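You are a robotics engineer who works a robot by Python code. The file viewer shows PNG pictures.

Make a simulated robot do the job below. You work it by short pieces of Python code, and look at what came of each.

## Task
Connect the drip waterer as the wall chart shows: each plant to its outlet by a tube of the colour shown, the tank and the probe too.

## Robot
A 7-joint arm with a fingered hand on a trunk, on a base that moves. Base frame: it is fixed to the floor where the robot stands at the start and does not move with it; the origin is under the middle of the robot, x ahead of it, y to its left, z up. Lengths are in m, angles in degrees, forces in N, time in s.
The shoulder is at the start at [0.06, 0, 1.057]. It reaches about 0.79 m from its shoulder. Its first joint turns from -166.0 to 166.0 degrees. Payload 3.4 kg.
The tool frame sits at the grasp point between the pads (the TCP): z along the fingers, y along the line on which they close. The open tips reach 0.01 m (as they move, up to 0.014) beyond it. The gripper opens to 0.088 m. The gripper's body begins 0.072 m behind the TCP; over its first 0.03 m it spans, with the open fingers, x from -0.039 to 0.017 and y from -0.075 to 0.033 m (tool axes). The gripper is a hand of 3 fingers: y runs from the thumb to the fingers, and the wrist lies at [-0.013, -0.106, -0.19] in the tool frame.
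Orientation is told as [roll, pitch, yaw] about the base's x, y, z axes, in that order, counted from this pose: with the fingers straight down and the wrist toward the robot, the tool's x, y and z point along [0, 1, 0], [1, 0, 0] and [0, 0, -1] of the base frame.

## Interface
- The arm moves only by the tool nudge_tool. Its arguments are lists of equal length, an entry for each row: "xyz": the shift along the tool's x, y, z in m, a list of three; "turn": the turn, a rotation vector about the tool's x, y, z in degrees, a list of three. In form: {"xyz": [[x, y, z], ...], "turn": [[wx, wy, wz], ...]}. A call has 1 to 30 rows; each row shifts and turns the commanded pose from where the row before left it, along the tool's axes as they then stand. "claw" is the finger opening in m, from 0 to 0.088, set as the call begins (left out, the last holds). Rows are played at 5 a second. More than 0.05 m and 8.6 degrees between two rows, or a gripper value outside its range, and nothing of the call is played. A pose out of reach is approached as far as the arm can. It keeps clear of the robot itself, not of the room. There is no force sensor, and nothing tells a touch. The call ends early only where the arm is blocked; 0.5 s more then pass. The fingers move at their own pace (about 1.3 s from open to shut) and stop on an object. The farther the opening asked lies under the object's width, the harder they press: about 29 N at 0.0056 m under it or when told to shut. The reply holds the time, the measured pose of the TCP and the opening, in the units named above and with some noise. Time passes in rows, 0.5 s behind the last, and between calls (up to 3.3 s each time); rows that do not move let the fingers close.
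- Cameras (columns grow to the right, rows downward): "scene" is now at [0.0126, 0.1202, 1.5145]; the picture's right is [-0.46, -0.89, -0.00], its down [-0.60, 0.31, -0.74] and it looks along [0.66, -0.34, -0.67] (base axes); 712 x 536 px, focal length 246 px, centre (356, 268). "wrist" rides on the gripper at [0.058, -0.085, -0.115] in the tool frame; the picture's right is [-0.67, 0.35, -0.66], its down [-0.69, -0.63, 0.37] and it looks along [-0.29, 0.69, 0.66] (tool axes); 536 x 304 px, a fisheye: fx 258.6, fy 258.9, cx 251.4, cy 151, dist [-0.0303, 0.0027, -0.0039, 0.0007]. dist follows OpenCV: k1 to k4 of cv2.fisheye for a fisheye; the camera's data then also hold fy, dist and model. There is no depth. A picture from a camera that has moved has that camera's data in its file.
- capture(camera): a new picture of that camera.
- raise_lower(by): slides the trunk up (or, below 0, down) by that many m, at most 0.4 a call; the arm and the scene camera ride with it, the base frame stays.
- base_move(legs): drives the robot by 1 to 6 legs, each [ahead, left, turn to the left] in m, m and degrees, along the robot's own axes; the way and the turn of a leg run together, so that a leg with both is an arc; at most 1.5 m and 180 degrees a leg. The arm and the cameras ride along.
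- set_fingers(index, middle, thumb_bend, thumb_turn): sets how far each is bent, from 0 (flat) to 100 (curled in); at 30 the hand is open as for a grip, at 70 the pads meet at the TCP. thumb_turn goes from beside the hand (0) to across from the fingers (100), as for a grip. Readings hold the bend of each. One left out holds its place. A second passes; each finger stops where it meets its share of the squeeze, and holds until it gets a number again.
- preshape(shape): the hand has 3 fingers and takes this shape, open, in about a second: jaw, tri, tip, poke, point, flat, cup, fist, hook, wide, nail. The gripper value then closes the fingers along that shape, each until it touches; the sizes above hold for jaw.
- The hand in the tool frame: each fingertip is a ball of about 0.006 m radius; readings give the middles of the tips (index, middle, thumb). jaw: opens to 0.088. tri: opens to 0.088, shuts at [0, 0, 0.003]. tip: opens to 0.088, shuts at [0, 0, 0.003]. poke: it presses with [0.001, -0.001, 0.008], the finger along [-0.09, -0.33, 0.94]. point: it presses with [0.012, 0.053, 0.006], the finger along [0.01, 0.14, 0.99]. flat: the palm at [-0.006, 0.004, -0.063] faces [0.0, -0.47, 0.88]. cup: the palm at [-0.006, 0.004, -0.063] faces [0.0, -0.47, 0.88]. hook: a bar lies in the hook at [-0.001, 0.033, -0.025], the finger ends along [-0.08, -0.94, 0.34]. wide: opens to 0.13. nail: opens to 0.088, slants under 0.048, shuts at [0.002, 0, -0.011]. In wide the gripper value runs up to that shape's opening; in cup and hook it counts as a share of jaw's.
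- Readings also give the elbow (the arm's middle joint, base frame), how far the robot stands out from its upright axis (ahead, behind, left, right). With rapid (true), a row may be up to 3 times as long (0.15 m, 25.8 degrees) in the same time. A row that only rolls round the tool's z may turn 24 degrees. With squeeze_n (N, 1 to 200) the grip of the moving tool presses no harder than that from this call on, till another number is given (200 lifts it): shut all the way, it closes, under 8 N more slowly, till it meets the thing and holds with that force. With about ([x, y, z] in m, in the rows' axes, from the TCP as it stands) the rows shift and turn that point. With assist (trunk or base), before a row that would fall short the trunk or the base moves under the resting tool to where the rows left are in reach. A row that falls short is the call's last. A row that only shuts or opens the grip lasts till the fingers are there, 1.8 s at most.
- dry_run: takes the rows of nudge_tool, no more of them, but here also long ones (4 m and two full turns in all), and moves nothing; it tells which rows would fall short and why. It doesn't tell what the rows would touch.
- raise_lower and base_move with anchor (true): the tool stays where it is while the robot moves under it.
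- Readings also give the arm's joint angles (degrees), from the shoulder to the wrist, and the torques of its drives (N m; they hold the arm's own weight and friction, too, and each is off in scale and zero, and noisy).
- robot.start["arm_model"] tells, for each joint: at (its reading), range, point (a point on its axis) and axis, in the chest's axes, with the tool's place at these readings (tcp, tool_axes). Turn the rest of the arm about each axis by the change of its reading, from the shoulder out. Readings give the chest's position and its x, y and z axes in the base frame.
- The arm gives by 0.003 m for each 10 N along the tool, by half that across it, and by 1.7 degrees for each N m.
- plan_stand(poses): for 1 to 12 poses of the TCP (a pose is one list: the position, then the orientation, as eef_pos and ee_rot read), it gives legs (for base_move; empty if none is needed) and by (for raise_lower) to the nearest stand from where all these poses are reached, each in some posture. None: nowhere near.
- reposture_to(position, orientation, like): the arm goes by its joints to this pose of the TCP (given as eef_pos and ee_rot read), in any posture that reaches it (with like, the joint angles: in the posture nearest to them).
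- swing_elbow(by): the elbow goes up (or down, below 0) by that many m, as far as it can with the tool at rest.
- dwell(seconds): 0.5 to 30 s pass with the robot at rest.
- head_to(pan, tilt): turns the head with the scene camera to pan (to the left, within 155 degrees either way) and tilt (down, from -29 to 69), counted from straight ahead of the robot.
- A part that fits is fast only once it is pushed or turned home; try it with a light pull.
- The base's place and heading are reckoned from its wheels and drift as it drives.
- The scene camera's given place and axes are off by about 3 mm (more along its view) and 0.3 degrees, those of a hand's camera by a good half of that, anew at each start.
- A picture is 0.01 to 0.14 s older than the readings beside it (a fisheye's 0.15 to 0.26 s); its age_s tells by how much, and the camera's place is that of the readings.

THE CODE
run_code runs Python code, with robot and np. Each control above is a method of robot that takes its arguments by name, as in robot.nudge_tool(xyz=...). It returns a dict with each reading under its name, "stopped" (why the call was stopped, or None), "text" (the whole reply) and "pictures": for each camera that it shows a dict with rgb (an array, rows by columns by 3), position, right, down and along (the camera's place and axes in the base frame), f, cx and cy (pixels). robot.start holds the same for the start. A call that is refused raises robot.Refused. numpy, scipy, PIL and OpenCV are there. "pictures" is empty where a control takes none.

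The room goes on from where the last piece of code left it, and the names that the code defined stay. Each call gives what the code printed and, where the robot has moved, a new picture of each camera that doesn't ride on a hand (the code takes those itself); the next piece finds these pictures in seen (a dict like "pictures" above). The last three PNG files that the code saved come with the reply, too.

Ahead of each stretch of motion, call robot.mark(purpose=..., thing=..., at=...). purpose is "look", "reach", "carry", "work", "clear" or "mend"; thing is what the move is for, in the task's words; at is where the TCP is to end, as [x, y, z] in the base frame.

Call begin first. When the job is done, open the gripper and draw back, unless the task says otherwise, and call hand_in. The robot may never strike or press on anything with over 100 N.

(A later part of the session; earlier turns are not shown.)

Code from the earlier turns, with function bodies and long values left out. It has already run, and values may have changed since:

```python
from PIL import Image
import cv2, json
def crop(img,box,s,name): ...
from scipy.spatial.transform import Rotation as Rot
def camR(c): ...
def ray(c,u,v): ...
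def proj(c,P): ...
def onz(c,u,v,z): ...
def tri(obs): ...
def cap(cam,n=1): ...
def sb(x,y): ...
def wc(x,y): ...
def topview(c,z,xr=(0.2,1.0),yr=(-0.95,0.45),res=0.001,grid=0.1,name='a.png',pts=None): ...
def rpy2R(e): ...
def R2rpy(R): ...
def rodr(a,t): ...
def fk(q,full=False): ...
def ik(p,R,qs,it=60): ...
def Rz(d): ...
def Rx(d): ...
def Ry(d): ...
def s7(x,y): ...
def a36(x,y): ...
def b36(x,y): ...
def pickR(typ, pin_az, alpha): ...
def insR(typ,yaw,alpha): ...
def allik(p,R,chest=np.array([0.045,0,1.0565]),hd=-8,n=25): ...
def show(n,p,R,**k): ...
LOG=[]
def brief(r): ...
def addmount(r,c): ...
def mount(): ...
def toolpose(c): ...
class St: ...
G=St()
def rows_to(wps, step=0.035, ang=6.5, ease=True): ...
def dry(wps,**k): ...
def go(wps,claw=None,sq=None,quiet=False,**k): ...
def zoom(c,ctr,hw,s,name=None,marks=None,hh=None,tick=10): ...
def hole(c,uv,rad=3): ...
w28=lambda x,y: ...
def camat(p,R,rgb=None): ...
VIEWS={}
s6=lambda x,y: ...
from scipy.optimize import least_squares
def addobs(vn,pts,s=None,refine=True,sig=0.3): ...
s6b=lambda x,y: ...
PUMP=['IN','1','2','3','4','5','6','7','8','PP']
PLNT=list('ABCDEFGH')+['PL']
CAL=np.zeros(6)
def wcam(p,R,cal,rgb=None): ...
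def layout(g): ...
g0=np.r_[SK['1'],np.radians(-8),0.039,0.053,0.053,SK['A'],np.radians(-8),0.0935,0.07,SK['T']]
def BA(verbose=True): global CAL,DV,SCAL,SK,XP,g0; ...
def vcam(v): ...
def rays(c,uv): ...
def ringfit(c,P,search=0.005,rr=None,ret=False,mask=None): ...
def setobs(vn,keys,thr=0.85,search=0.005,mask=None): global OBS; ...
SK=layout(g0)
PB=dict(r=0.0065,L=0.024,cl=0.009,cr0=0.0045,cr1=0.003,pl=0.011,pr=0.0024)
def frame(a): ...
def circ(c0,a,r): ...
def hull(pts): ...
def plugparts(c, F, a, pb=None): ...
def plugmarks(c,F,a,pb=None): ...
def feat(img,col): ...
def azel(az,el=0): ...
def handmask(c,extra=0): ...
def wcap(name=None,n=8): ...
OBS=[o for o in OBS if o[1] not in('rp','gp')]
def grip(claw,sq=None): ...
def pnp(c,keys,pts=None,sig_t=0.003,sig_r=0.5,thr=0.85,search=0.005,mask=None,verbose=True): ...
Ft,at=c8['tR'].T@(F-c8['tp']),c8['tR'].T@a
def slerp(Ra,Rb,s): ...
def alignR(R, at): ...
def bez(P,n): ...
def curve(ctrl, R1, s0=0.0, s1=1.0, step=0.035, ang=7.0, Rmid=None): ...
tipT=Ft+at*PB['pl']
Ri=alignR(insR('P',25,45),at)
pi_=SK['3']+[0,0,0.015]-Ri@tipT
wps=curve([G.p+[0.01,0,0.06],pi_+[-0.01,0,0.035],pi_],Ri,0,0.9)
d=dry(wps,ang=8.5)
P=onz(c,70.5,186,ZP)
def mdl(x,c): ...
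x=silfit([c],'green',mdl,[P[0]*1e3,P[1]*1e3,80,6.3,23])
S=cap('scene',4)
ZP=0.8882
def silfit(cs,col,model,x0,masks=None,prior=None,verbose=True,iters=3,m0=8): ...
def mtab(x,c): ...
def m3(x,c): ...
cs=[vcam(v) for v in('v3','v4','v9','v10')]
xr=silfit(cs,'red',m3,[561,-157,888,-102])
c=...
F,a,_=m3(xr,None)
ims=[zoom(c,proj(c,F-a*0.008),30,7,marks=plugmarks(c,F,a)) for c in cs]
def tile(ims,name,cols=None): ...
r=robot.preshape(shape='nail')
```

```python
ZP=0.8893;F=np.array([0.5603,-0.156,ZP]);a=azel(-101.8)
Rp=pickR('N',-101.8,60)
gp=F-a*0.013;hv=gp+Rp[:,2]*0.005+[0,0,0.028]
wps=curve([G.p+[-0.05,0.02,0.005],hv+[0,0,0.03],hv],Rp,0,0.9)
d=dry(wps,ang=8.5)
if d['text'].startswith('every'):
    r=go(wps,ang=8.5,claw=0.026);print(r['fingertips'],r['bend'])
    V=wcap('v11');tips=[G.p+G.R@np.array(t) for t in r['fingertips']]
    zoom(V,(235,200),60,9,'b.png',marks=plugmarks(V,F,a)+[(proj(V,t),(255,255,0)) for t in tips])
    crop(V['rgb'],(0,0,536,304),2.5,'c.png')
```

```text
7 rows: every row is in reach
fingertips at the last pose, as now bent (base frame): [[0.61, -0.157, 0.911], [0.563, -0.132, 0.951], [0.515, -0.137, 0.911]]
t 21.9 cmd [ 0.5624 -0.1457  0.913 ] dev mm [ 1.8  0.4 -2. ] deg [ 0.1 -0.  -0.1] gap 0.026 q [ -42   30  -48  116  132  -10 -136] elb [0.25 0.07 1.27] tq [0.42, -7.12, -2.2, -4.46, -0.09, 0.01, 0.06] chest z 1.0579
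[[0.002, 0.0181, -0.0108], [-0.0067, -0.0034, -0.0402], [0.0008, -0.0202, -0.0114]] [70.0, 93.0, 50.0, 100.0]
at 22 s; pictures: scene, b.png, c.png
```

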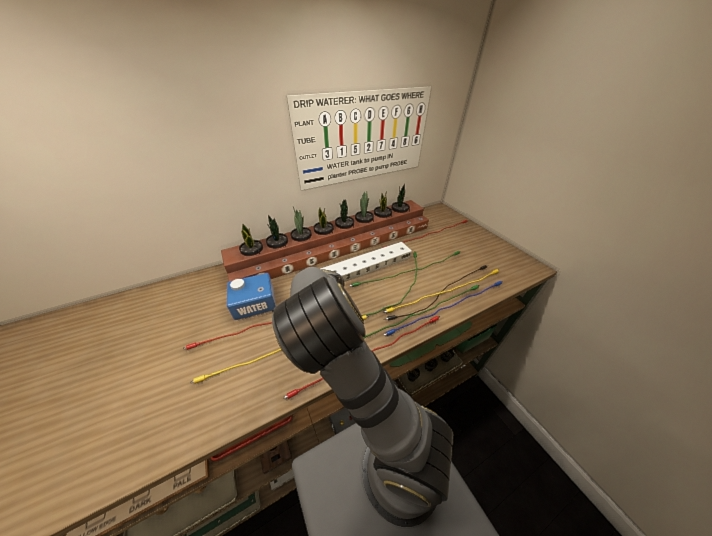

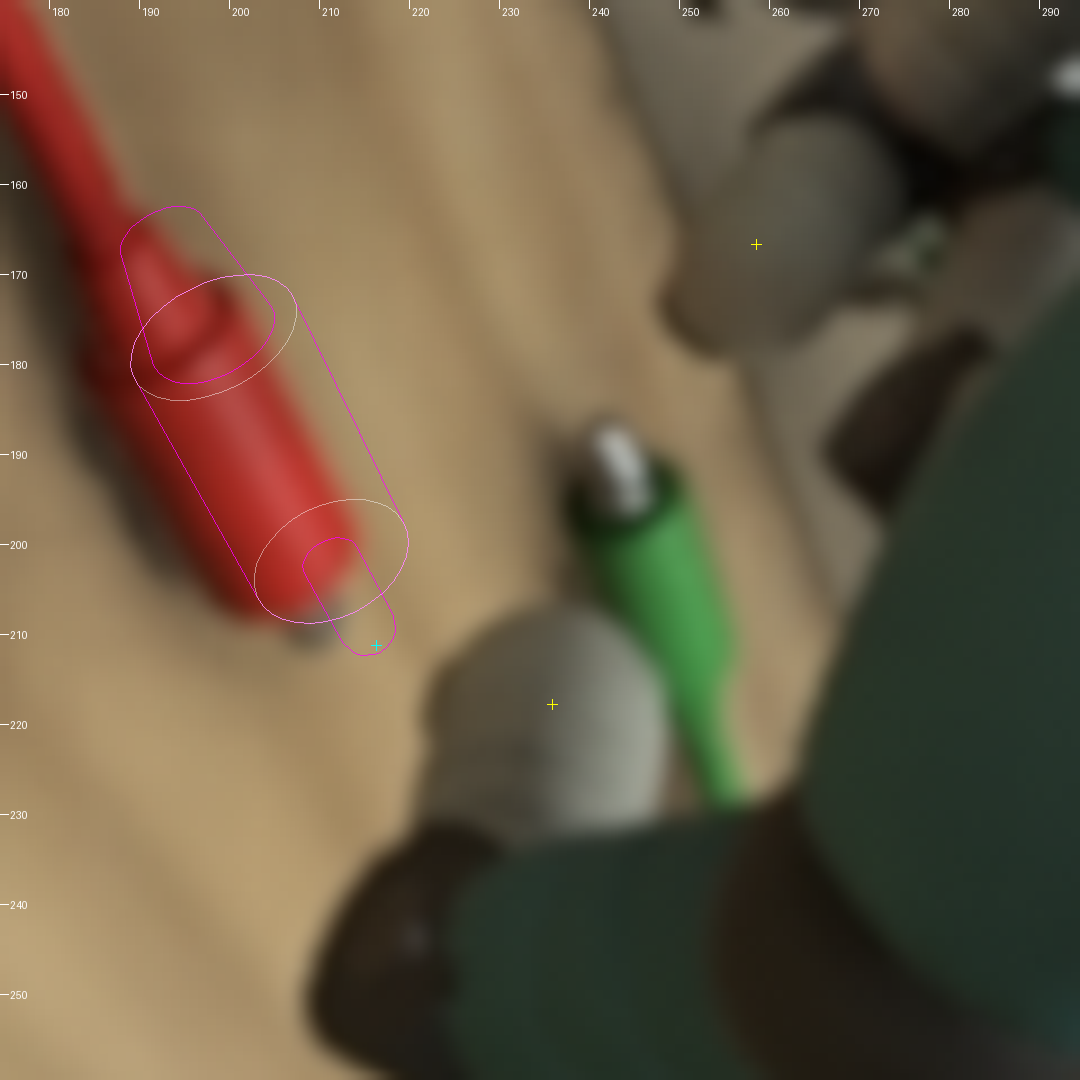

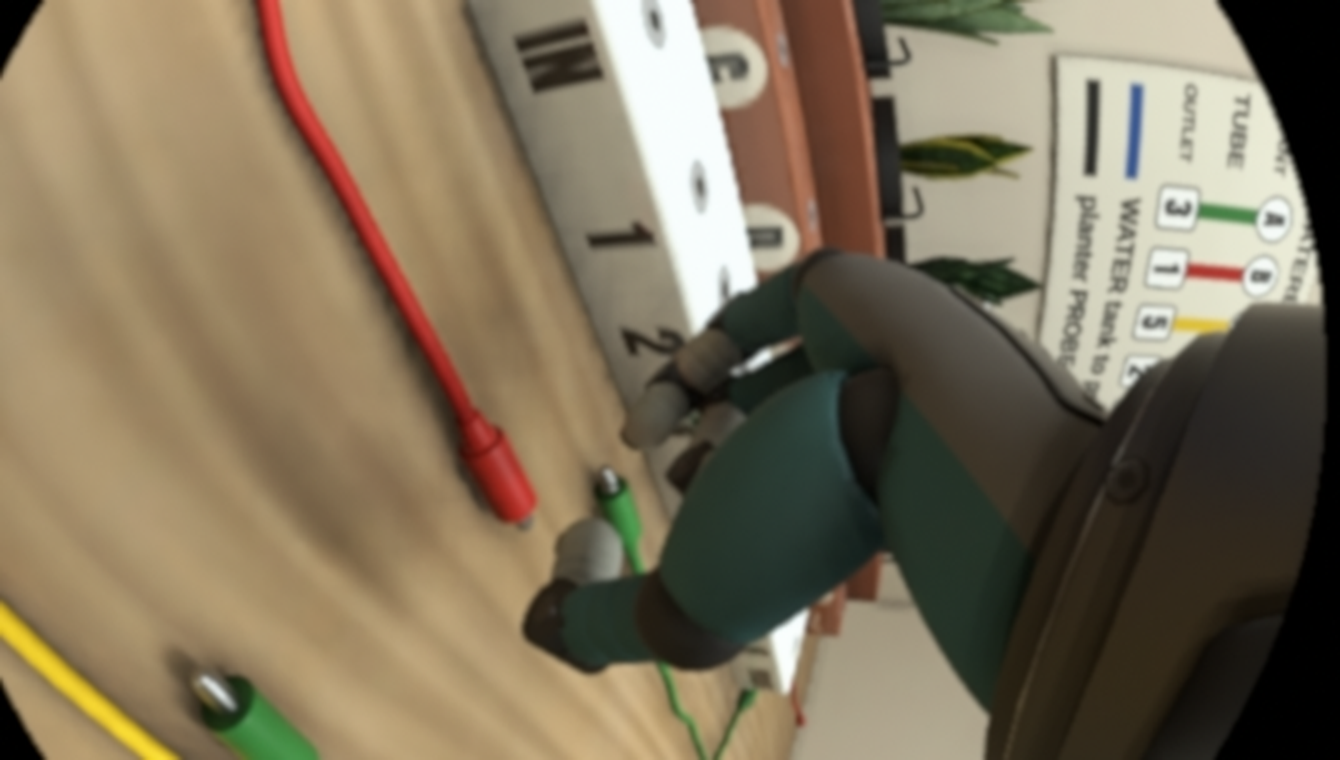

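```python
setobs('v11',['IN','1'],0.8,search=0.012);setobs('v11',['C','D'],0.6,search=0.015)
BA()
cs=[vcam(v) for v in('v3','v4','v9','v11')]
x11=silfit(cs[-1:],'red',mtab,[557,-155,-102])
xr=silfit(cs,'red',m3,[560,-156,887,-102])
F,a,_=m3(xr,None)
ims=[zoom(c,proj(c,F-a*0.008),30,7,marks=plugmarks(c,F,a)) for c in cs];tile(ims,'a.png',2)
c=cs[-1];zoom(c,(270,50),50,9,'b.png',marks=[(proj(c,SK[k]),) for k in('IN','1','C','D')])
print([np.round((np.array(l[0]['eef_pos'])-l[1])*1e3,1) for l in LOG])
```

```text
v11 {'IN': None, '1': (np.float64(0.99), [-9.0, 6.7])}
v11 {'C': None, 'D': (np.float64(0.29), [-21.9, 6.8])}
cal mm [-3.2 -0.1  0.8] +- [0.8 1.3 0.8] deg [-0.05 -0.   -0.28] scene [-0.1 -1.  -0.3] [ 0.06  0.1  -0.05]
g [ 0.6624 -0.1325  0.9215 -0.132   0.04    0.0549  0.0524  0.8195  0.0455  0.9312 -0.1289  0.0942  0.0682  0.6875  0.0767  0.9558] 
sd mm [1.4 0.7 0.7 2.6 0.1 0.3 1.6 2.1 1.1 0.8 2.9 0.3 2.6 1.9 1.5 1.1]
s1 rms 0.11 max 0.33 dv [ 0.  -0.   0.1] [-0.02  0.   -0.01]
v10 rms 0.31 max 1.08 dv [-0.1  0.  -0.5] [-0.    0.05  0.  ]
v11 rms 0.03 max 0.04 dv [ 0.2 -0.3  2.8] [ 0.01 -0.05 -0.02]
v2 rms 0.1 max 0.19 dv [-2.8 -0.6  0.7] [-0.42  0.08  0.35]
v3 rms 0.09 max 0.3 dv [-0.2  0.3 -0.4] [-0.01 -0.05  0.11]
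v4 rms 0.08 max 0.29 dv [0.6 0.2 0.2] [ 0.04 -0.04 -0.19]
v9 rms 0.11 max 0.32 dv [ 0.7  0.2 -1.2] [ 0.03 -0.01 -0.1 ]
w rms 0.07 max 0.15 dv [-0.1  0.  -0. ] [0.02 0.03 0.01]
fit [ 559.6  -155.21 -100.97] rms 0.59
fit [ 560.68 -156.38  888.13 -101.8 ] rms 0.7
[array([ 1. , -0.1, -1. ]), array([-0.7,  1.2, -0.9]), array([ 0.6, -0.5, -1.5]), array([-0.2, -0.6,  3.5]), array([ 0.4, -0.7, -0.5]), array([0. , 1.7, 1. ]), array([0.3, 0.9, 0.5]), array([ 2. , -0.1, -1.8]), array([-0.2, -1.5, -1. ]), array([ 1.8,  0.4, -2. ])]
at 22 s; pictures: a.png, b.png
```

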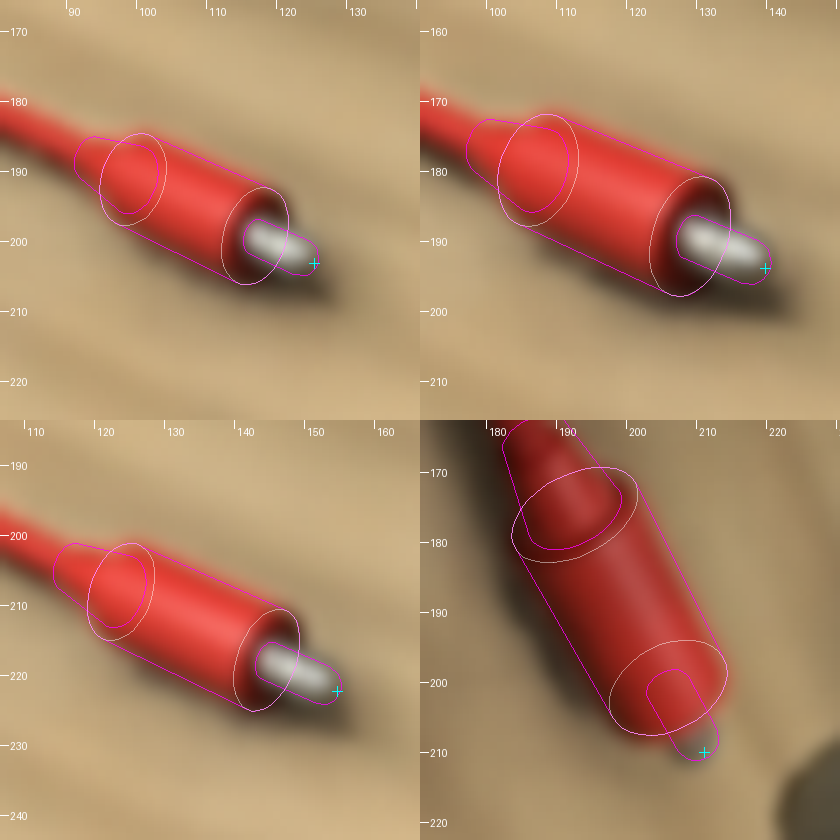

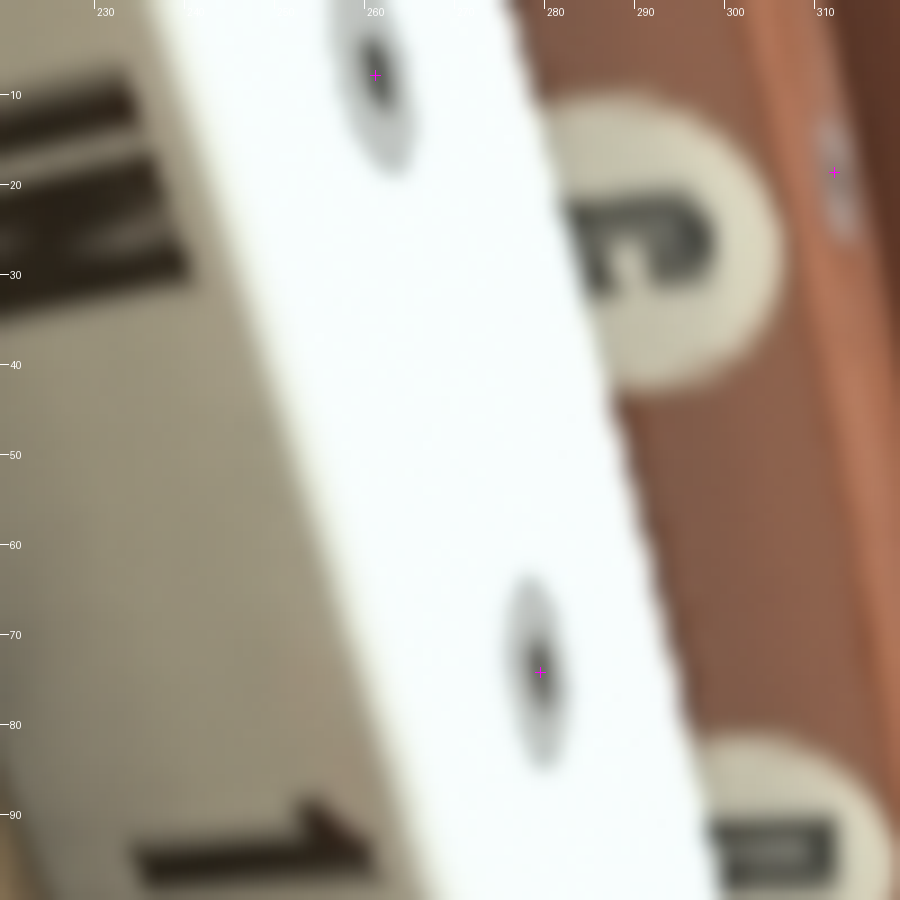

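```python
ZP=0.888;F[2]=ZP
c=vcam('v11');off=c['tp']-G.p;print(off)
NT=np.array([0.0014,-0.001,-0.011])
gp=F-a*0.013;gp[2]=0.8885
tcp=gp-G.R@NT-off
r=go([(tcp+[0,0,0.005],None,0.01),(tcp,None,0.003)]);print(r['fingertips'],r['bend'])
V=wcap('v12');c=pnp(V,['IN','1','2'],search=0.015)
tips=[c['tp']+c['tR']@np.array(t) for t in r['fingertips']];print(tips)
zoom(c,(240,195),60,9,'b.png',marks=plugmarks(c,F,a)+[(proj(c,t),(255,255,0)) for t in tips])
crop(V['rgb'],(0,0,536,304),2.5,'c.png')
```

```text
[ 0.0002 -0.0003  0.0028]
t 23.6 cmd [ 0.5628 -0.1502  0.8768] dev mm [-0.1  0.7  1.4] deg [ 0.2 -0.1  0. ] gap 0.0265 q [ -43   39  -51  116  132   -3 -130] elb [0.28 0.09 1.25] tq [-0.94, -6.53, -2.07, -2.5, 0.15, 0.14, 0.1] chest z 1.058
[[0.001, 0.019, -0.0104], [-0.0067, -0.0034, -0.0402], [0.0004, -0.0198, -0.0119]] [70.0, 93.0, 50.0, 100.0]
pnp ['1'] dev mm/deg [ 0.12 -0.27  1.93  0.02 -0.08 -0.01] rms px 0.0
[array([ 0.5827, -0.1484,  0.8873]), array([ 0.5625, -0.1358,  0.9169]), array([ 0.5448, -0.1402,  0.8888])]
at 24 s; pictures: scene, b.png, c.png
```

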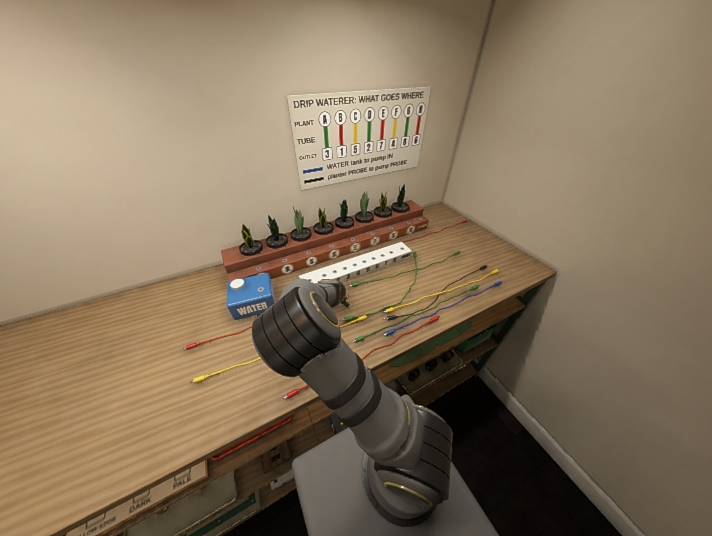

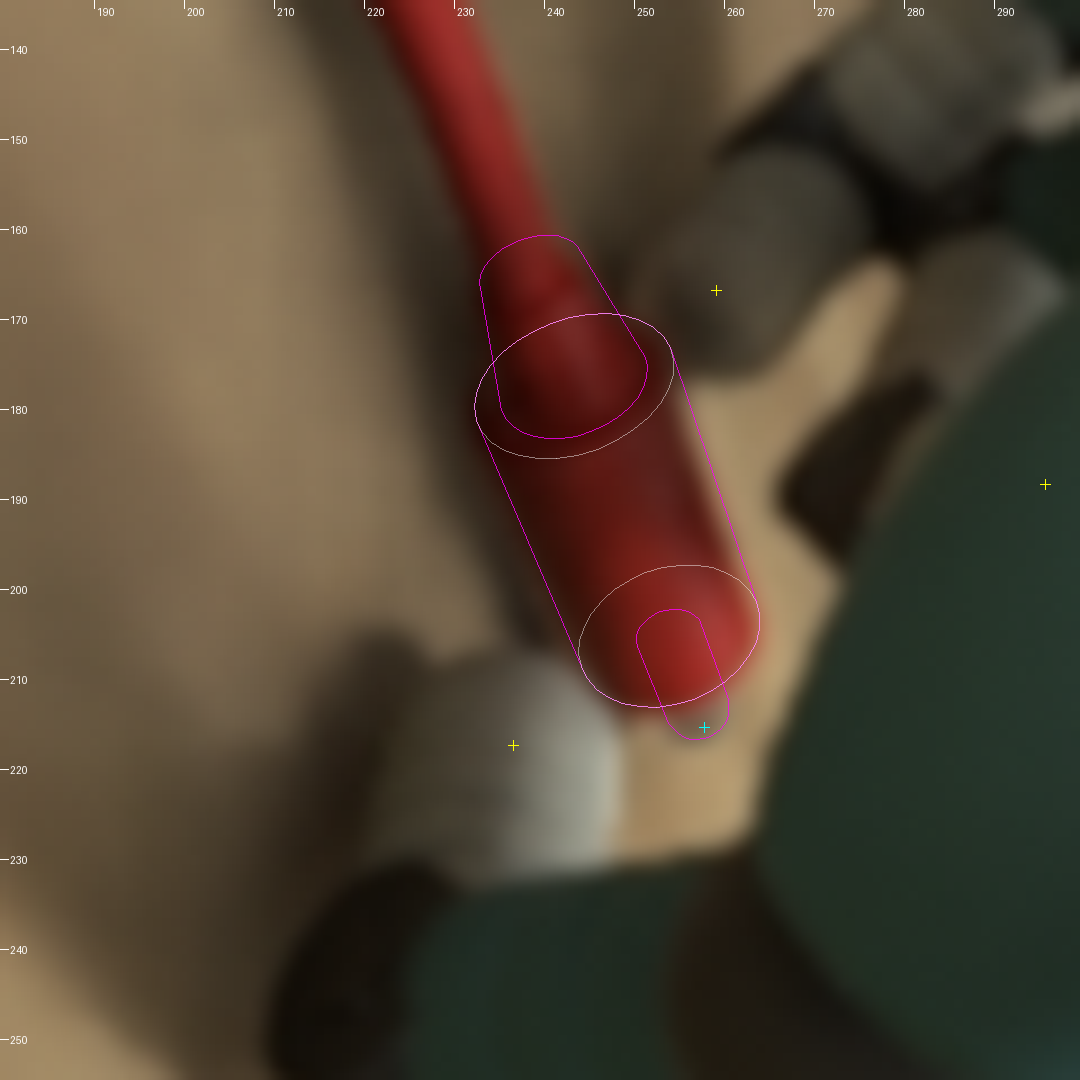

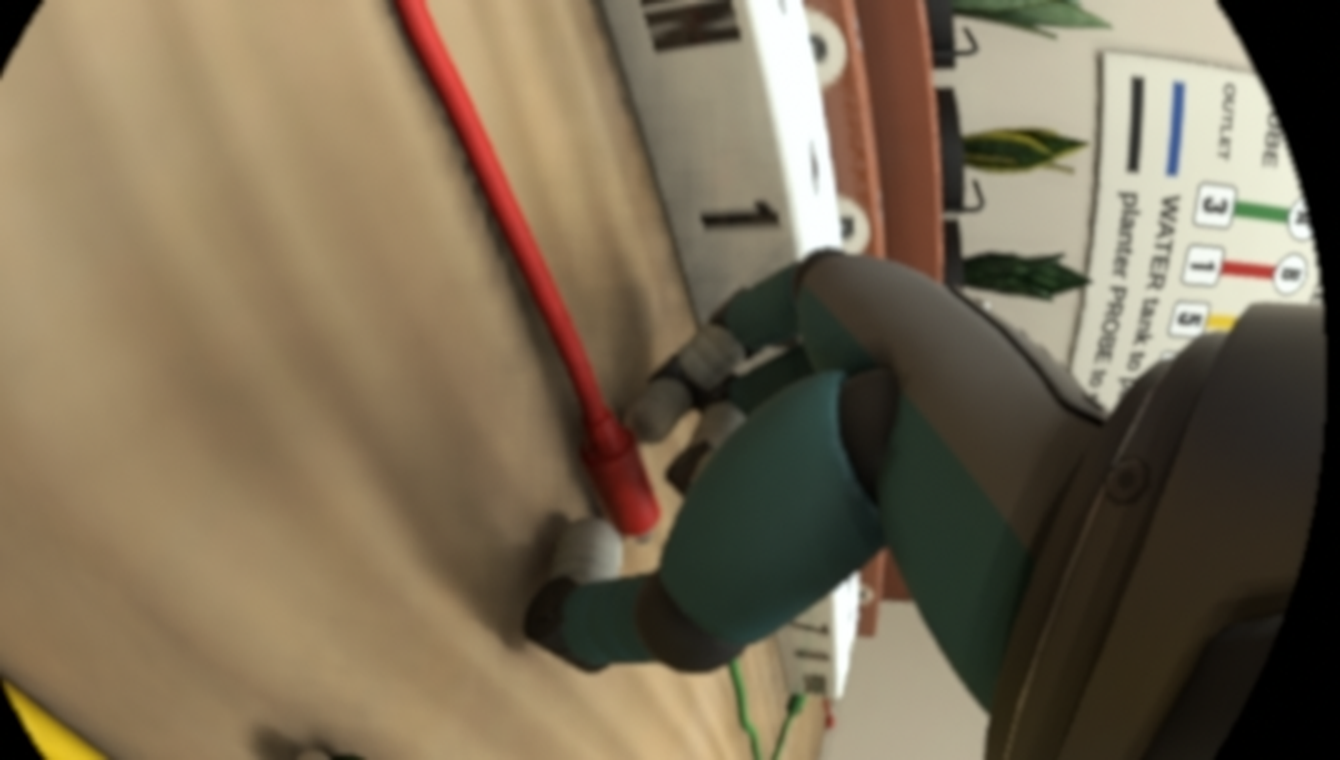

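```python
Ft,at=c['tR'].T@(F-c['tp']),c['tR'].T@a;print(Ft,at)
def handview(V,Ft,at,ctr=(240,195),hw=45,s=8,gain=1.0,extra=[]):
    tips=[V['tp']+V['tR']@np.array(t) for t in V['r']['fingertips']]
    V2_=dict(V);V2_['rgb']=(255*(V['rgb']/255.)**(1/gain)).astype(np.uint8)
    return zoom(V2_,ctr,hw,s,marks=plugmarks(V,V['tp']+V['tR']@Ft,V['tR']@at)+[(proj(V,t),(255,255,0)) for t in tips]+extra)
r=grip(0.0,5);Va=wcap('v13')
robot.mark(purpose='carry',thing='red tube to outlet 1',at=(SK['1']+[0,0,0.03]).tolist())
r=go([(G.p+[0,0,0.032],None,0.008)]);print(r['fingertips'],r['bend']);Vb=wcap('v14')
tile([handview(Va,Ft,at,gain=1.5),handview(Vb,Ft,at,gain=1.5)],'a.png')
```

```text
[-0.0101 -0.001  -0.0049] [-0.8663  0.0002  0.4995]
t 24.5 gap 0.0162 tips [[0.0008, 0.0122, -0.0111], [-0.0067, -0.0034, -0.0402], [0.0025, -0.0141, -0.0124]] bend [73.0, 93.0, 50.0, 100.0] dev [1.5 1.2 2. ] tq [0.34, -6.87, -1.36, -1.57, 0.01, -0.15, 0.01]
t 25.9 cmd [ 0.5628 -0.1502  0.9088] dev mm [-0.2 -1.4  0.3] deg [ 0.1  0.1 -0. ] gap 0.0099 q [ -41   31  -49  116  135   -8 -138] elb [0.26 0.07 1.27] tq [0.4, -8.04, -2.46, -5.04, 0.04, -0.08, 0.01] chest z 1.0566
[[0.003, 0.0087, -0.0106], [-0.0069, -0.003, -0.0452], [0.0029, -0.0124, -0.0118]] [74.0, 97.0, 50.0, 100.0]
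at 26 s; pictures: scene, a.png
```

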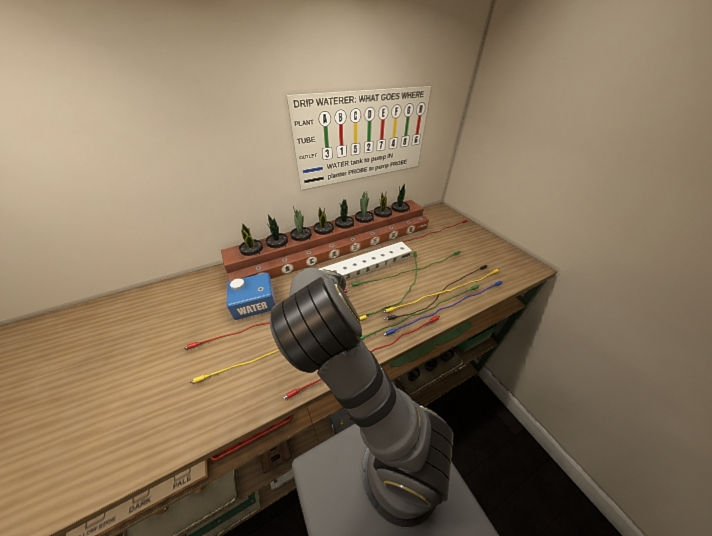

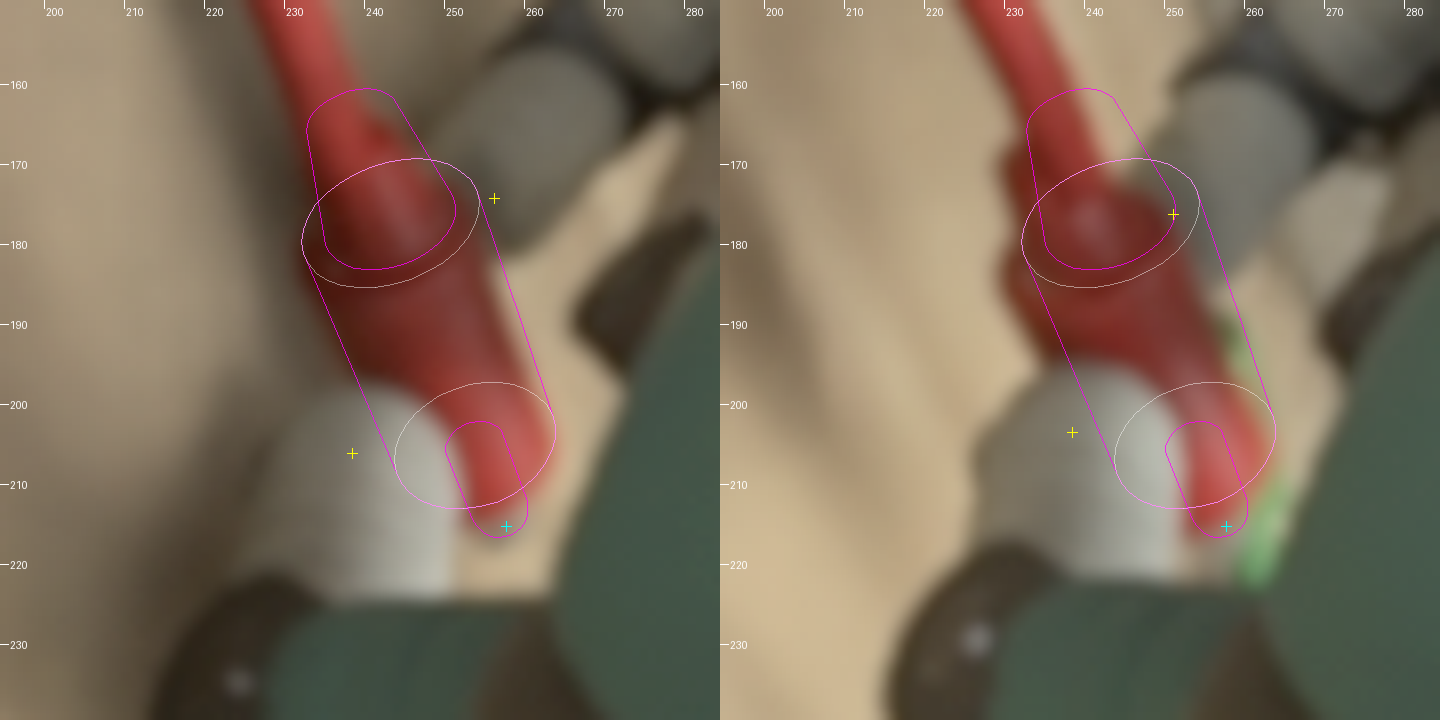

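```python
r=robot.dwell(seconds=2);G.r=r;print(r['clock'],r['fingertips'],r['finger_gap'],r['bend']);Vc=wcap('v15')
tile([handview(Vb,Ft,at,gain=1.5),handview(Vc,Ft,at,gain=1.5)],'a.png')
crop(Vc['rgb'],(0,0,536,304),2.5,'c.png')
```

```text
27.9 [[0.003, 0.0087, -0.0106], [-0.0069, -0.003, -0.0452], [0.0029, -0.0124, -0.0118]] 0.0099 [74.0, 97.0, 50.0, 100.0]
at 28 s; pictures: scene, a.png, c.png
```

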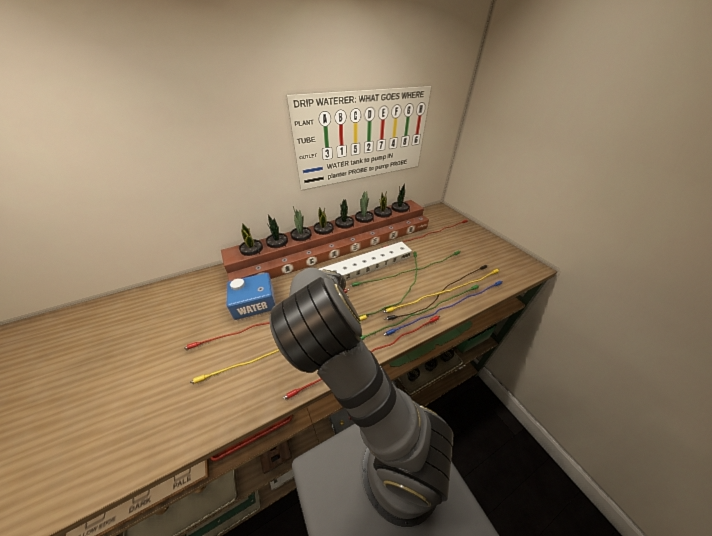

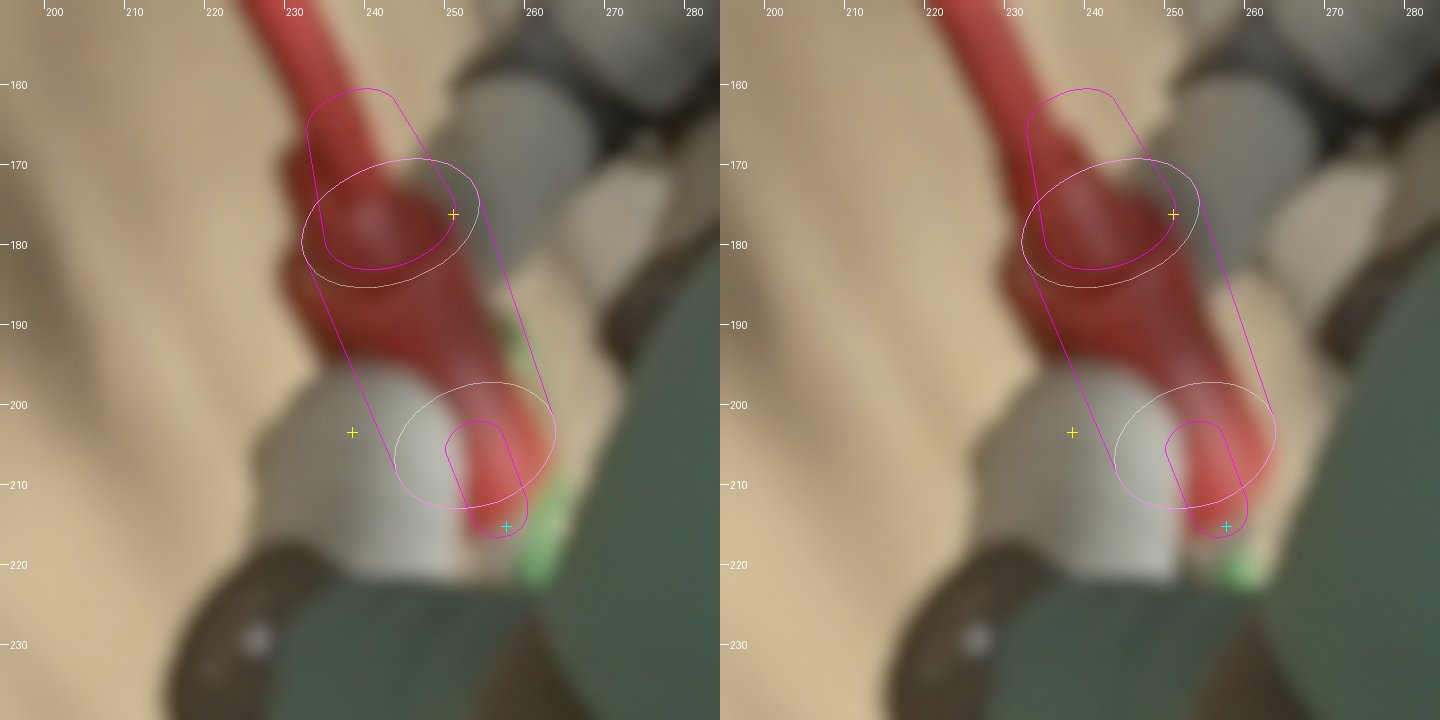

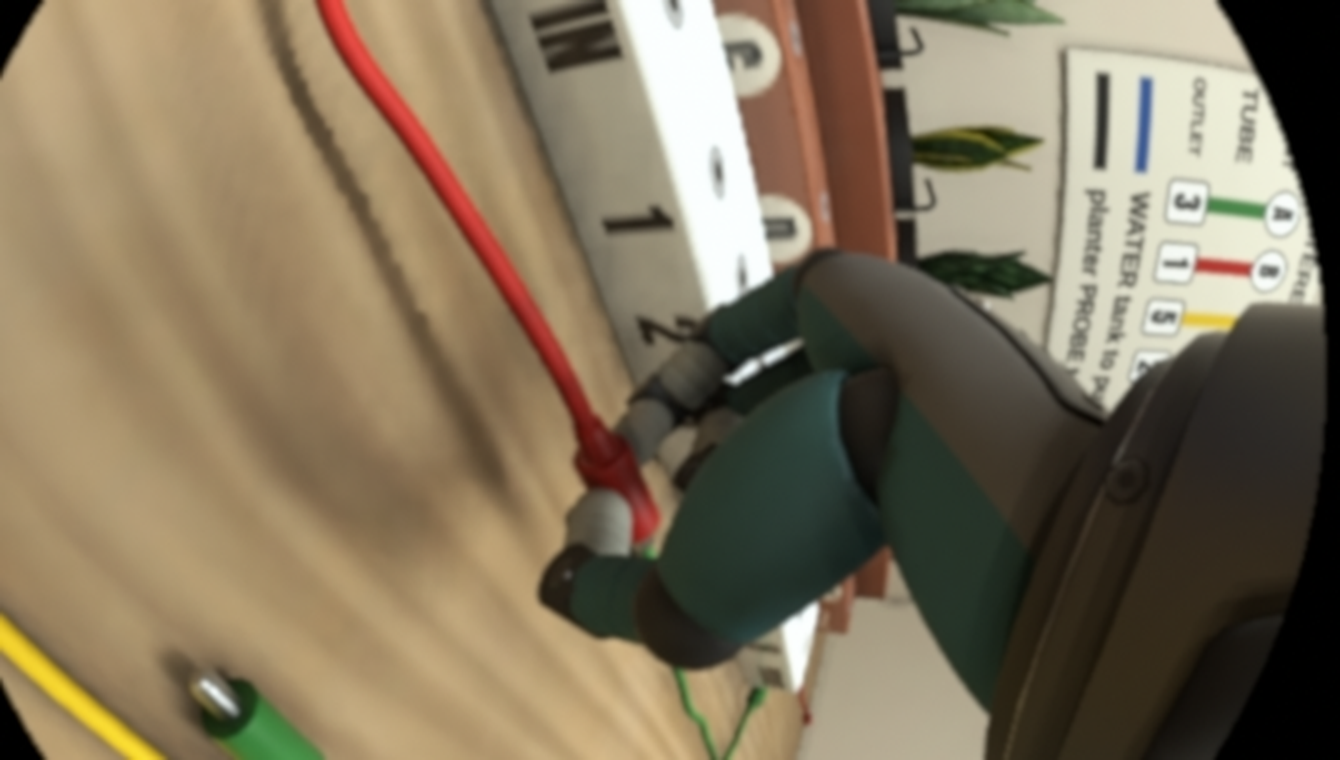

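```python
import inspect
src_unset={'v2':(0.004,0.6),'v3':(0.002,0.2),'v4':(0.0012,0.15),'v9':(0.0015,0.15),'v10':(0.002,0.5),'v11':(0.003,0.4)}
for k,v in src_unset.items():VIEWS[k]['sig']=v
def BA(verbose=True,show=None):
    global CAL,SK,g0,SCAL,XP,DV
    vs=sorted({o[0] for o in OBS});stands=sorted({VIEWS[v].get('stand',0) for v in vs}-{0})
    x0=np.r_[CAL,SCAL,g0,np.ravel([DV.get(v,np.zeros(6)) for v in vs]),np.ravel([STD.get(s,np.zeros(3)) for s in stands])]
    by={v:[o for o in OBS if o[0]==v] for v in vs};ns=28+6*len(vs)
    UV={v:np.array([o[2:4] for o in by[v]]) for v in vs};SG={v:np.array([o[4] for o in by[v]])[:,None] for v in vs}
    def cam(x,i,v):
        c=VIEWS[v];e=x[28+6*i:34+6*i];dR=Rot.from_rotvec(e[3:]).as_matrix()
        if 'tp' in c: return wcam(c['tp']+e[:3],dR@c['tR'],x[:6])
        M=dR@camR(c)@Rot.from_rotvec(x[9:12]).as_matrix();cc=dict(c);cc.update(position=c['position']+e[:3]+camR(c)@x[6:9],right=M[:,0],down=M[:,1],along=M[:,2]);return cc
    def standT(x,st,P):
        if st==0:return P
        e=x[ns+3*stands.index(st):][:3];c0=np.array([0.7,-0.3,0]);return (P-c0)@rodr([0,0,1],e[2]).T+c0+[e[0],e[1],0]
    def f(x,det=False):
        pts=layout(x[12:28]);res=[];D={}
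        for i,v in enumerate(vs):
            P=standT(x,VIEWS[v].get('stand',0),np.array([pts[o[1]] for o in by[v]]));r_=proj(cam(x,i,v),P)-UV[v];D[v]=r_;res.append((r_/SG[v]).ravel())
        if det:return pts,D
        res+= [x[:3]/0.0017,x[3:6]/np.radians(0.25),x[6:9]/0.0035,x[9:12]/np.radians(0.35),x[ns:]/0.02]
        for i,v in enumerate(vs):
            e=x[28+6*i:34+6*i];sg=VIEWS[v].get('sig',(0.0007,0.12));res+=[e[:3]/sg[0],e[3:]/np.radians(sg[1])]
        return np.concatenate(res)
    s=least_squares(f,x0,loss='soft_l1',x_scale='jac',max_nfev=15);x=s.x
    CAL=x[:6].copy();SCAL=x[6:12].copy();g0=x[12:28].copy();pts,D=f(x,True);XP=pts
    sd=np.sqrt(np.diag(np.linalg.pinv(s.jac.T@s.jac)));cur=getattr(G,'stand',0)
    for j,st in enumerate(stands):STD[st]=x[ns+3*j:ns+3*j+3].copy()
    if cur in stands+[0]: SK={k:standT(x,cur,pts[k]) for k in PUMP+PLNT+['T']}
    DV={v:x[28+6*i:34+6*i] for i,v in enumerate(vs)}
    if verbose:
        print('cal mm',np.round(CAL[:3]*1e3,1),'+-',np.round(sd[:3]*1e3,1),'deg',np.degrees(CAL[3:]).round(2),'g',g0,'stands',STD)
        for v in (show or vs):
            if v in D:print(v,'rms',np.sqrt((D[v]**2).mean()).round(2),'max',np.abs(D[v]).max().round(2),'dv',np.round(DV[v][:3]*1e3,1),np.degrees(DV[v][3:]).round(2))
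STD={}
setobs('v6',['IN','1','2','3','4','6','7','8'],0.9);setobs('v6',['C','D','E','F'],0.7)
setobs('v15',['1'],0.9,search=0.01)
BA()
def toolcam(V): return wcam(np.zeros(3),np.eye(3),CAL,V['rgb'])
def dirt(al,be): return np.array([np.sin(np.radians(al))*np.cos(np.radians(be)),np.sin(np.radians(be)),np.cos(np.radians(al))*np.cos(np.radians(be))])
def polymask(poly):
    m=np.zeros((304,536),np.uint8);cv2.fillPoly(m,[np.round(np.array(poly)).astype(np.int32)],1);return m>0
def mh(x,c): # x: grip point on the axis (mm), alpha, beta, distance to the front face
    a=dirt(x[3],x[4]);return x[:3]*1e-3+a*x[5]*1e-3,a,PB
def inhand(V,col,al0,mask,g0_=None,d0=13,sy=0.8,sb=2.5,verbose=True):
    t=np.array(V['r']['fingertips']);mid=(t[0]+t[2])/2*1e3 if g0_ is None else np.array(g0_)
    pr=lambda x:np.r_[(x[1]-mid[1])/sy,(x[:3]-mid)@dirt(x[3],x[4])/0.1,x[4]/sb,(x[3]-al0)/15,(x[0]-mid[0])/4,(x[2]-mid[2])/4,(x[5]-d0)/5]*3
    x=silfit([toolcam(V)],col,mh,[*mid,al0,0,d0],[mask],pr,verbose,m0=6);F,a,_=mh(x,None)
    if verbose:print('mid',mid.round(1),'pin tip',((F+a*PB['pl'])*1e3).round(1))
    return F,a,x
mkN=polymask([(224,206),(232,194),(243,192),(251,197),(254,207),(254,219),(270,220),(270,260),(200,260)])|polymask([(200,130),(260,130),(248,171),(228,177)])
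Ft,at,xh=inhand(Vc,'red',-62,mkN)
c=toolcam(Vc);c['rgb']=(255*(c['rgb']/255.)**(1/1.4)).astype(np.uint8)
zoom(c,(245,192),36,13,'a.png',marks=plugmarks(c,Ft,at)+[(proj(c,t),(255,255,0)) for t in Vc['r']['fingertips']])
```

```text
v6 {'IN': (np.float64(0.99), [-0.5, 0.4]), '1': (np.float64(0.99), [-0.3, 0.3]), '2': (np.float64(0.99), [-0.1, 0.2]), '3': (np.float64(0.99), [0.2, 0.1]), '4': (np.float64(0.99), [0.3, 0.0]), '6': (np.float64(0.99), [0.7, -0.4]), '7': (np.float64(0.99), [0.7, -0.7]), '8': (np.float64(0.99), [1.0, -0.9])}
v6 {'C': (np.float64(0.78), [-1.5, 0.2]), 'D': (np.float64(0.63), [-1.0, 0.2]), 'E': (np.float64(0.73), [-0.3, 0.5]), 'F': (np.float64(0.72), [1.4, -0.4])}
v15 {'1': (np.float64(0.98), [0.5, 0.6])}
cal mm [-3.2  0.1  1.5] +- [0.9 1.5 0.9] deg [-0.02  0.01 -0.22] g [ 0.6624 -0.1321  0.9214 -0.131   0.0399  0.0549  0.0524  0.8189  0.046   0.9309 -0.1271  0.0941  0.0684  0.6867  0.0771  0.9559] stands {}
s1 rms 0.1 max 0.29 dv [ 0. -0.  0.] [-0.02  0.    0.  ]
v10 rms 0.31 max 1.07 dv [-0.4  0.6 -0.2] [-0.05  0.16  0.05]
v11 rms 0.01 max 0.01 dv [ 0.7 -0.2  2.9] [ 0.01 -0.06 -0.01]
v15 rms 0.01 max 0.02 dv [-0.1 -0.3  0.1] [ 0.   -0.01 -0.01]
v2 rms 0.08 max 0.16 dv [-3.1 -1.2  1.6] [-0.45  0.32  0.54]
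v3 rms 0.08 max 0.31 dv [-0.4  0.2 -0.2] [-0.05  0.    0.22]
v4 rms 0.07 max 0.25 dv [0.3 0.  0.4] [ 0.    0.02 -0.08]
v6 rms 0.05 max 0.12 dv [ 0.2  0.1 -0.2] [ 0.02 -0.05 -0.05]
v9 rms 0.1 max 0.26 dv [ 0.5  0.1 -1.1] [ 0.    0.01 -0.01]
w rms 0.08 max 0.15 dv [-0.2  0.1 -0. ] [-0.01  0.04  0.06]
fit [  3.48  -1.73 -10.11 -63.92  -0.78  17.07] rms 0.73
mid [  2.9  -1.8 -11.2] pin tip [-20.8  -2.1   1.8]
at 28 s; pictures: a.png
```

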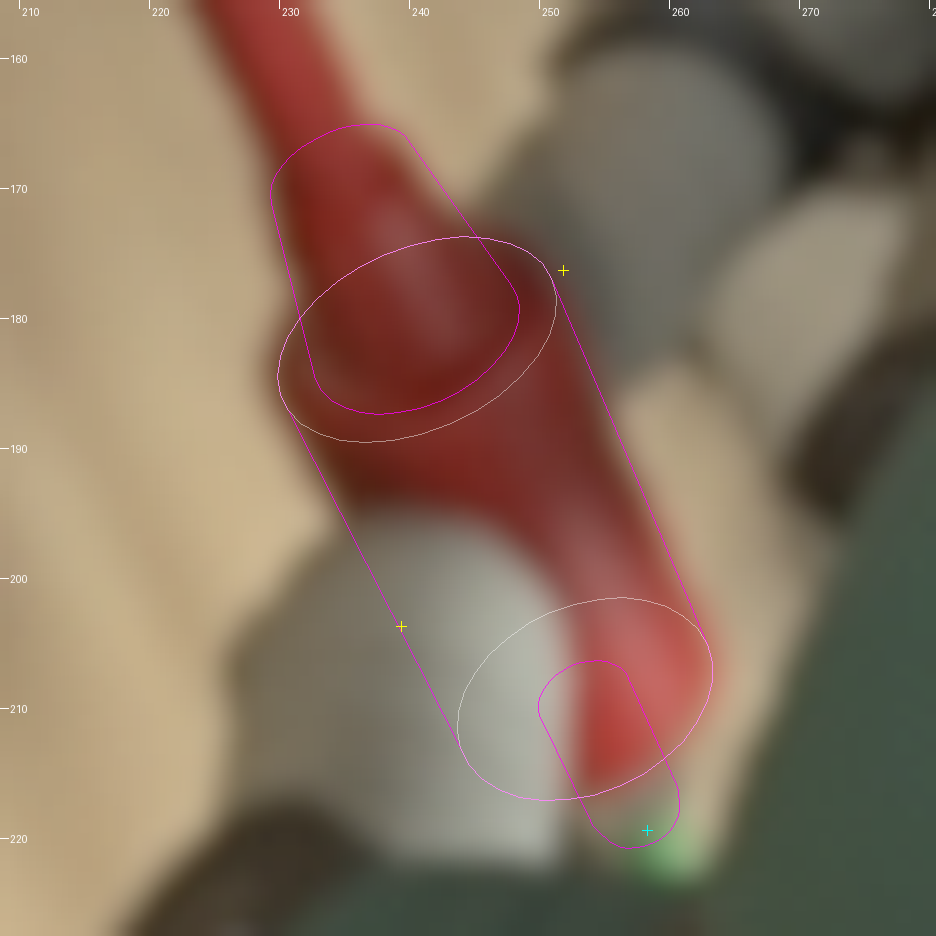

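```python
def hold(n=2): return [(None,None)]*n
_go=go
def go(wps,claw=None,sq=None,settle=1,**k):
    wps=list(wps);p=wps[-1][0]
    return _go(wps+[(p,None)]*settle,claw=claw,sq=sq,**k)
tipT=Ft+at*PB['pl']
Ri=alignR(insR('N',-50,64),at);pi_=SK['1']+[0,0,0.012]-Ri@tipT;print(pi_,R2rpy(Ri))
wps=curve([G.p+[0.0,0,0.075],pi_+[-0.02,0,0.05],pi_],Ri,0.05,0.9,ang=6.5)
d=dry(wps,ang=8.5);h=len(wps)//2
if d['text'].startswith('every'):
    r=go(wps[:h],ang=8.5,claw=0.0,sq=8);print(r['fingertips'],r['bend'])
    V=wcap('v16');tile([handview(V,Ft,at,gain=1.3)],'a.png');crop(V['rgb'],(0,0,536,304),2.5,'c.png')
```

```text
[ 0.6693 -0.1287  0.9529] [ 63.9246  -0.7804 -49.9995]
18 rows: every row is in reach
fingertips at the last pose, as now bent (base frame): [[0.669, -0.141, 0.96], [0.634, -0.154, 0.966], [0.653, -0.125, 0.959]]
t 30.4 cmd [ 0.6055 -0.1401  0.9766] dev mm [-0.7 -0.2 -0.2] deg [-0.1  0.2 -0. ] gap 0.0085 q [  47   19   36  112  165   -5 -156] elb [ 0.2  -0.07  1.3 ] tq [0.3, -7.19, 1.92, -5.93, 0.05, 0.41, 0.05] chest z 1.0588
[[0.003, 0.0087, -0.0106], [-0.0068, -0.0024, -0.0463], [0.002, -0.0126, -0.0116]] [74.0, 98.0, 50.0, 100.0]
at 30 s; pictures: scene, a.png, c.png
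```

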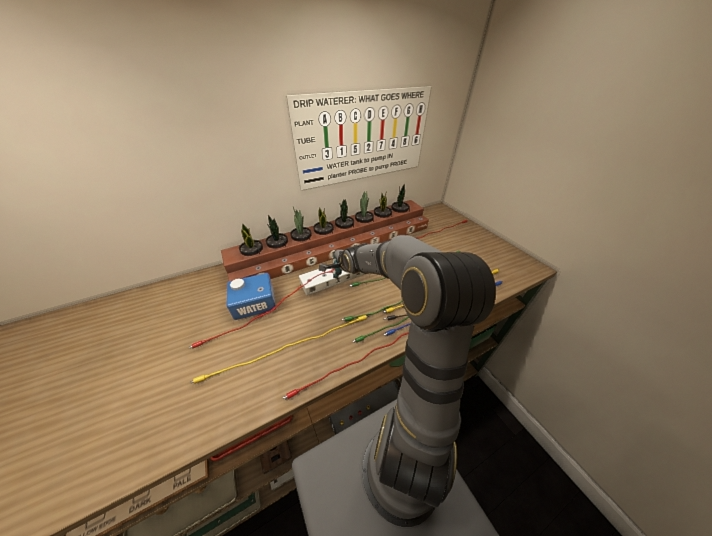

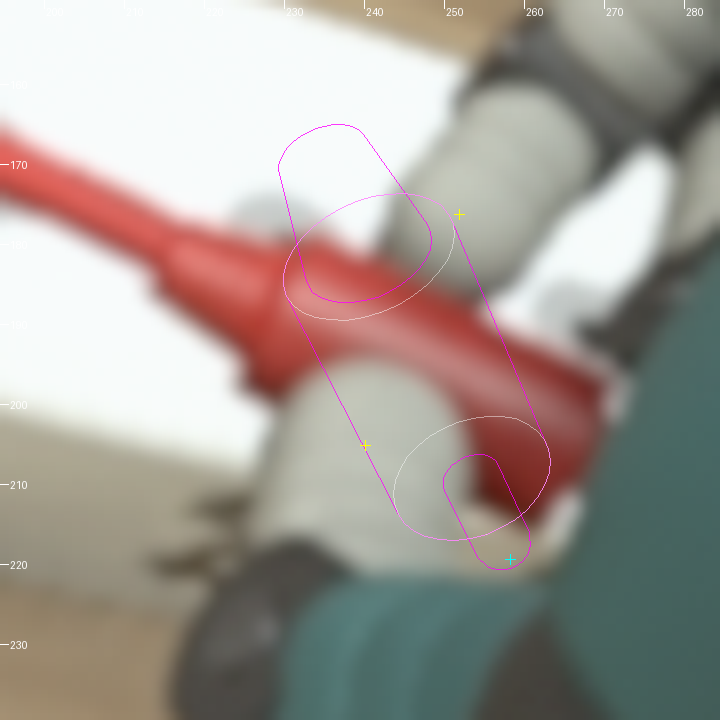

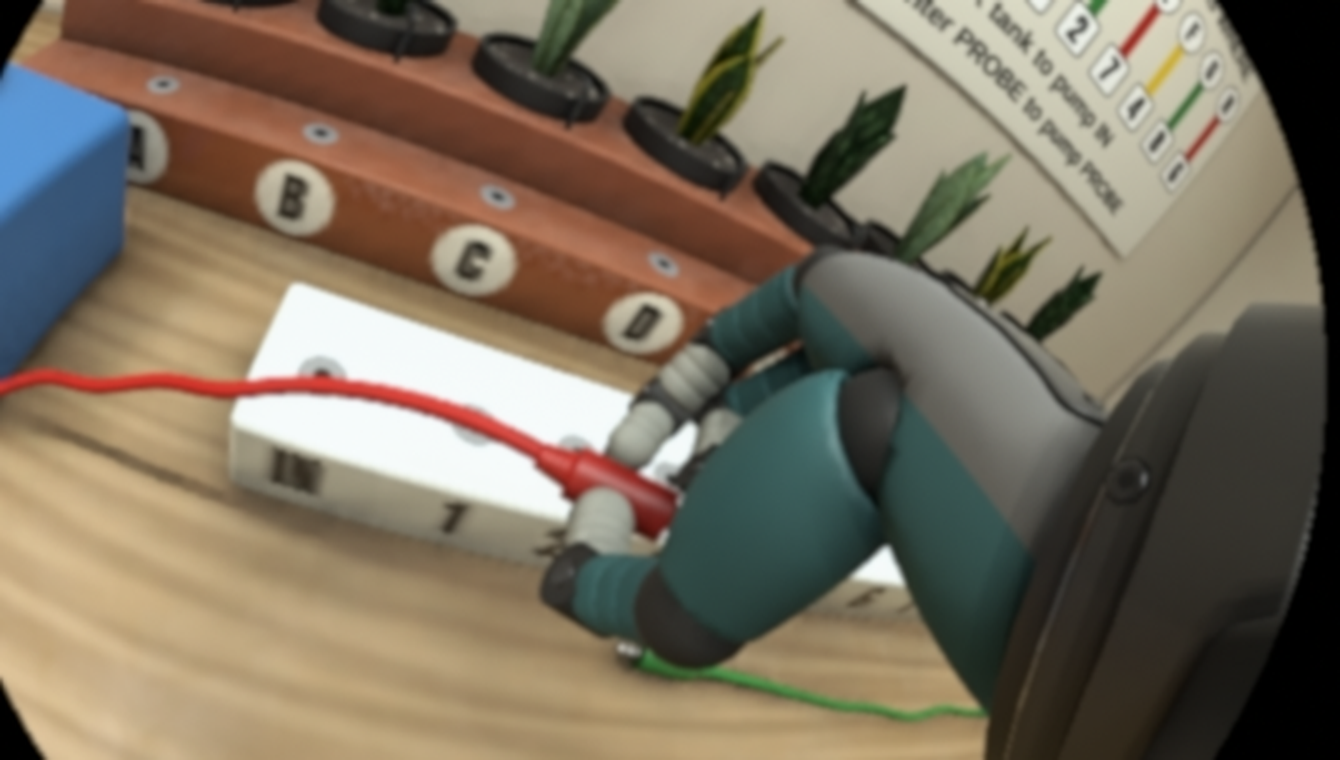

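```python
robot.mark(purpose='mend',thing='red tube for plant B',at=[0.555,-0.15,0.879])
Rp=pickR('N',-101.8,60);dn=np.array([0.553,-0.150,0.8805])
wps=curve([G.p+[-0.03,0,0.0],dn+[0,0,0.05],dn+[0,0,0.012]],Rp,0,0.85)+[(dn,Rp,0.006)]
d=dry(wps,ang=8.5)
r=go(wps,ang=8.5);V=wcap();im1=handview(V,Ft,at,gain=1.4)
```

```text
11 rows: every row is in reach
fingertips at the last pose, as now bent (base frame): [[0.564, -0.144, 0.888], [0.554, -0.133, 0.923], [0.543, -0.14, 0.889]]
t 33.4 cmd [ 0.553  -0.15    0.8805] dev mm [-1.7  0.7  2. ] deg [ 0.  -0.  -0.3] gap 0.0079 q [  -1   25   -3  118   85  -24 -100] elb [ 0.26 -0.01  1.28] tq [-0.03, -6.65, 0.26, -2.61, 0.19, 0.05, 0.05] chest z 1.0583
at 33 s; pictures: scene
```

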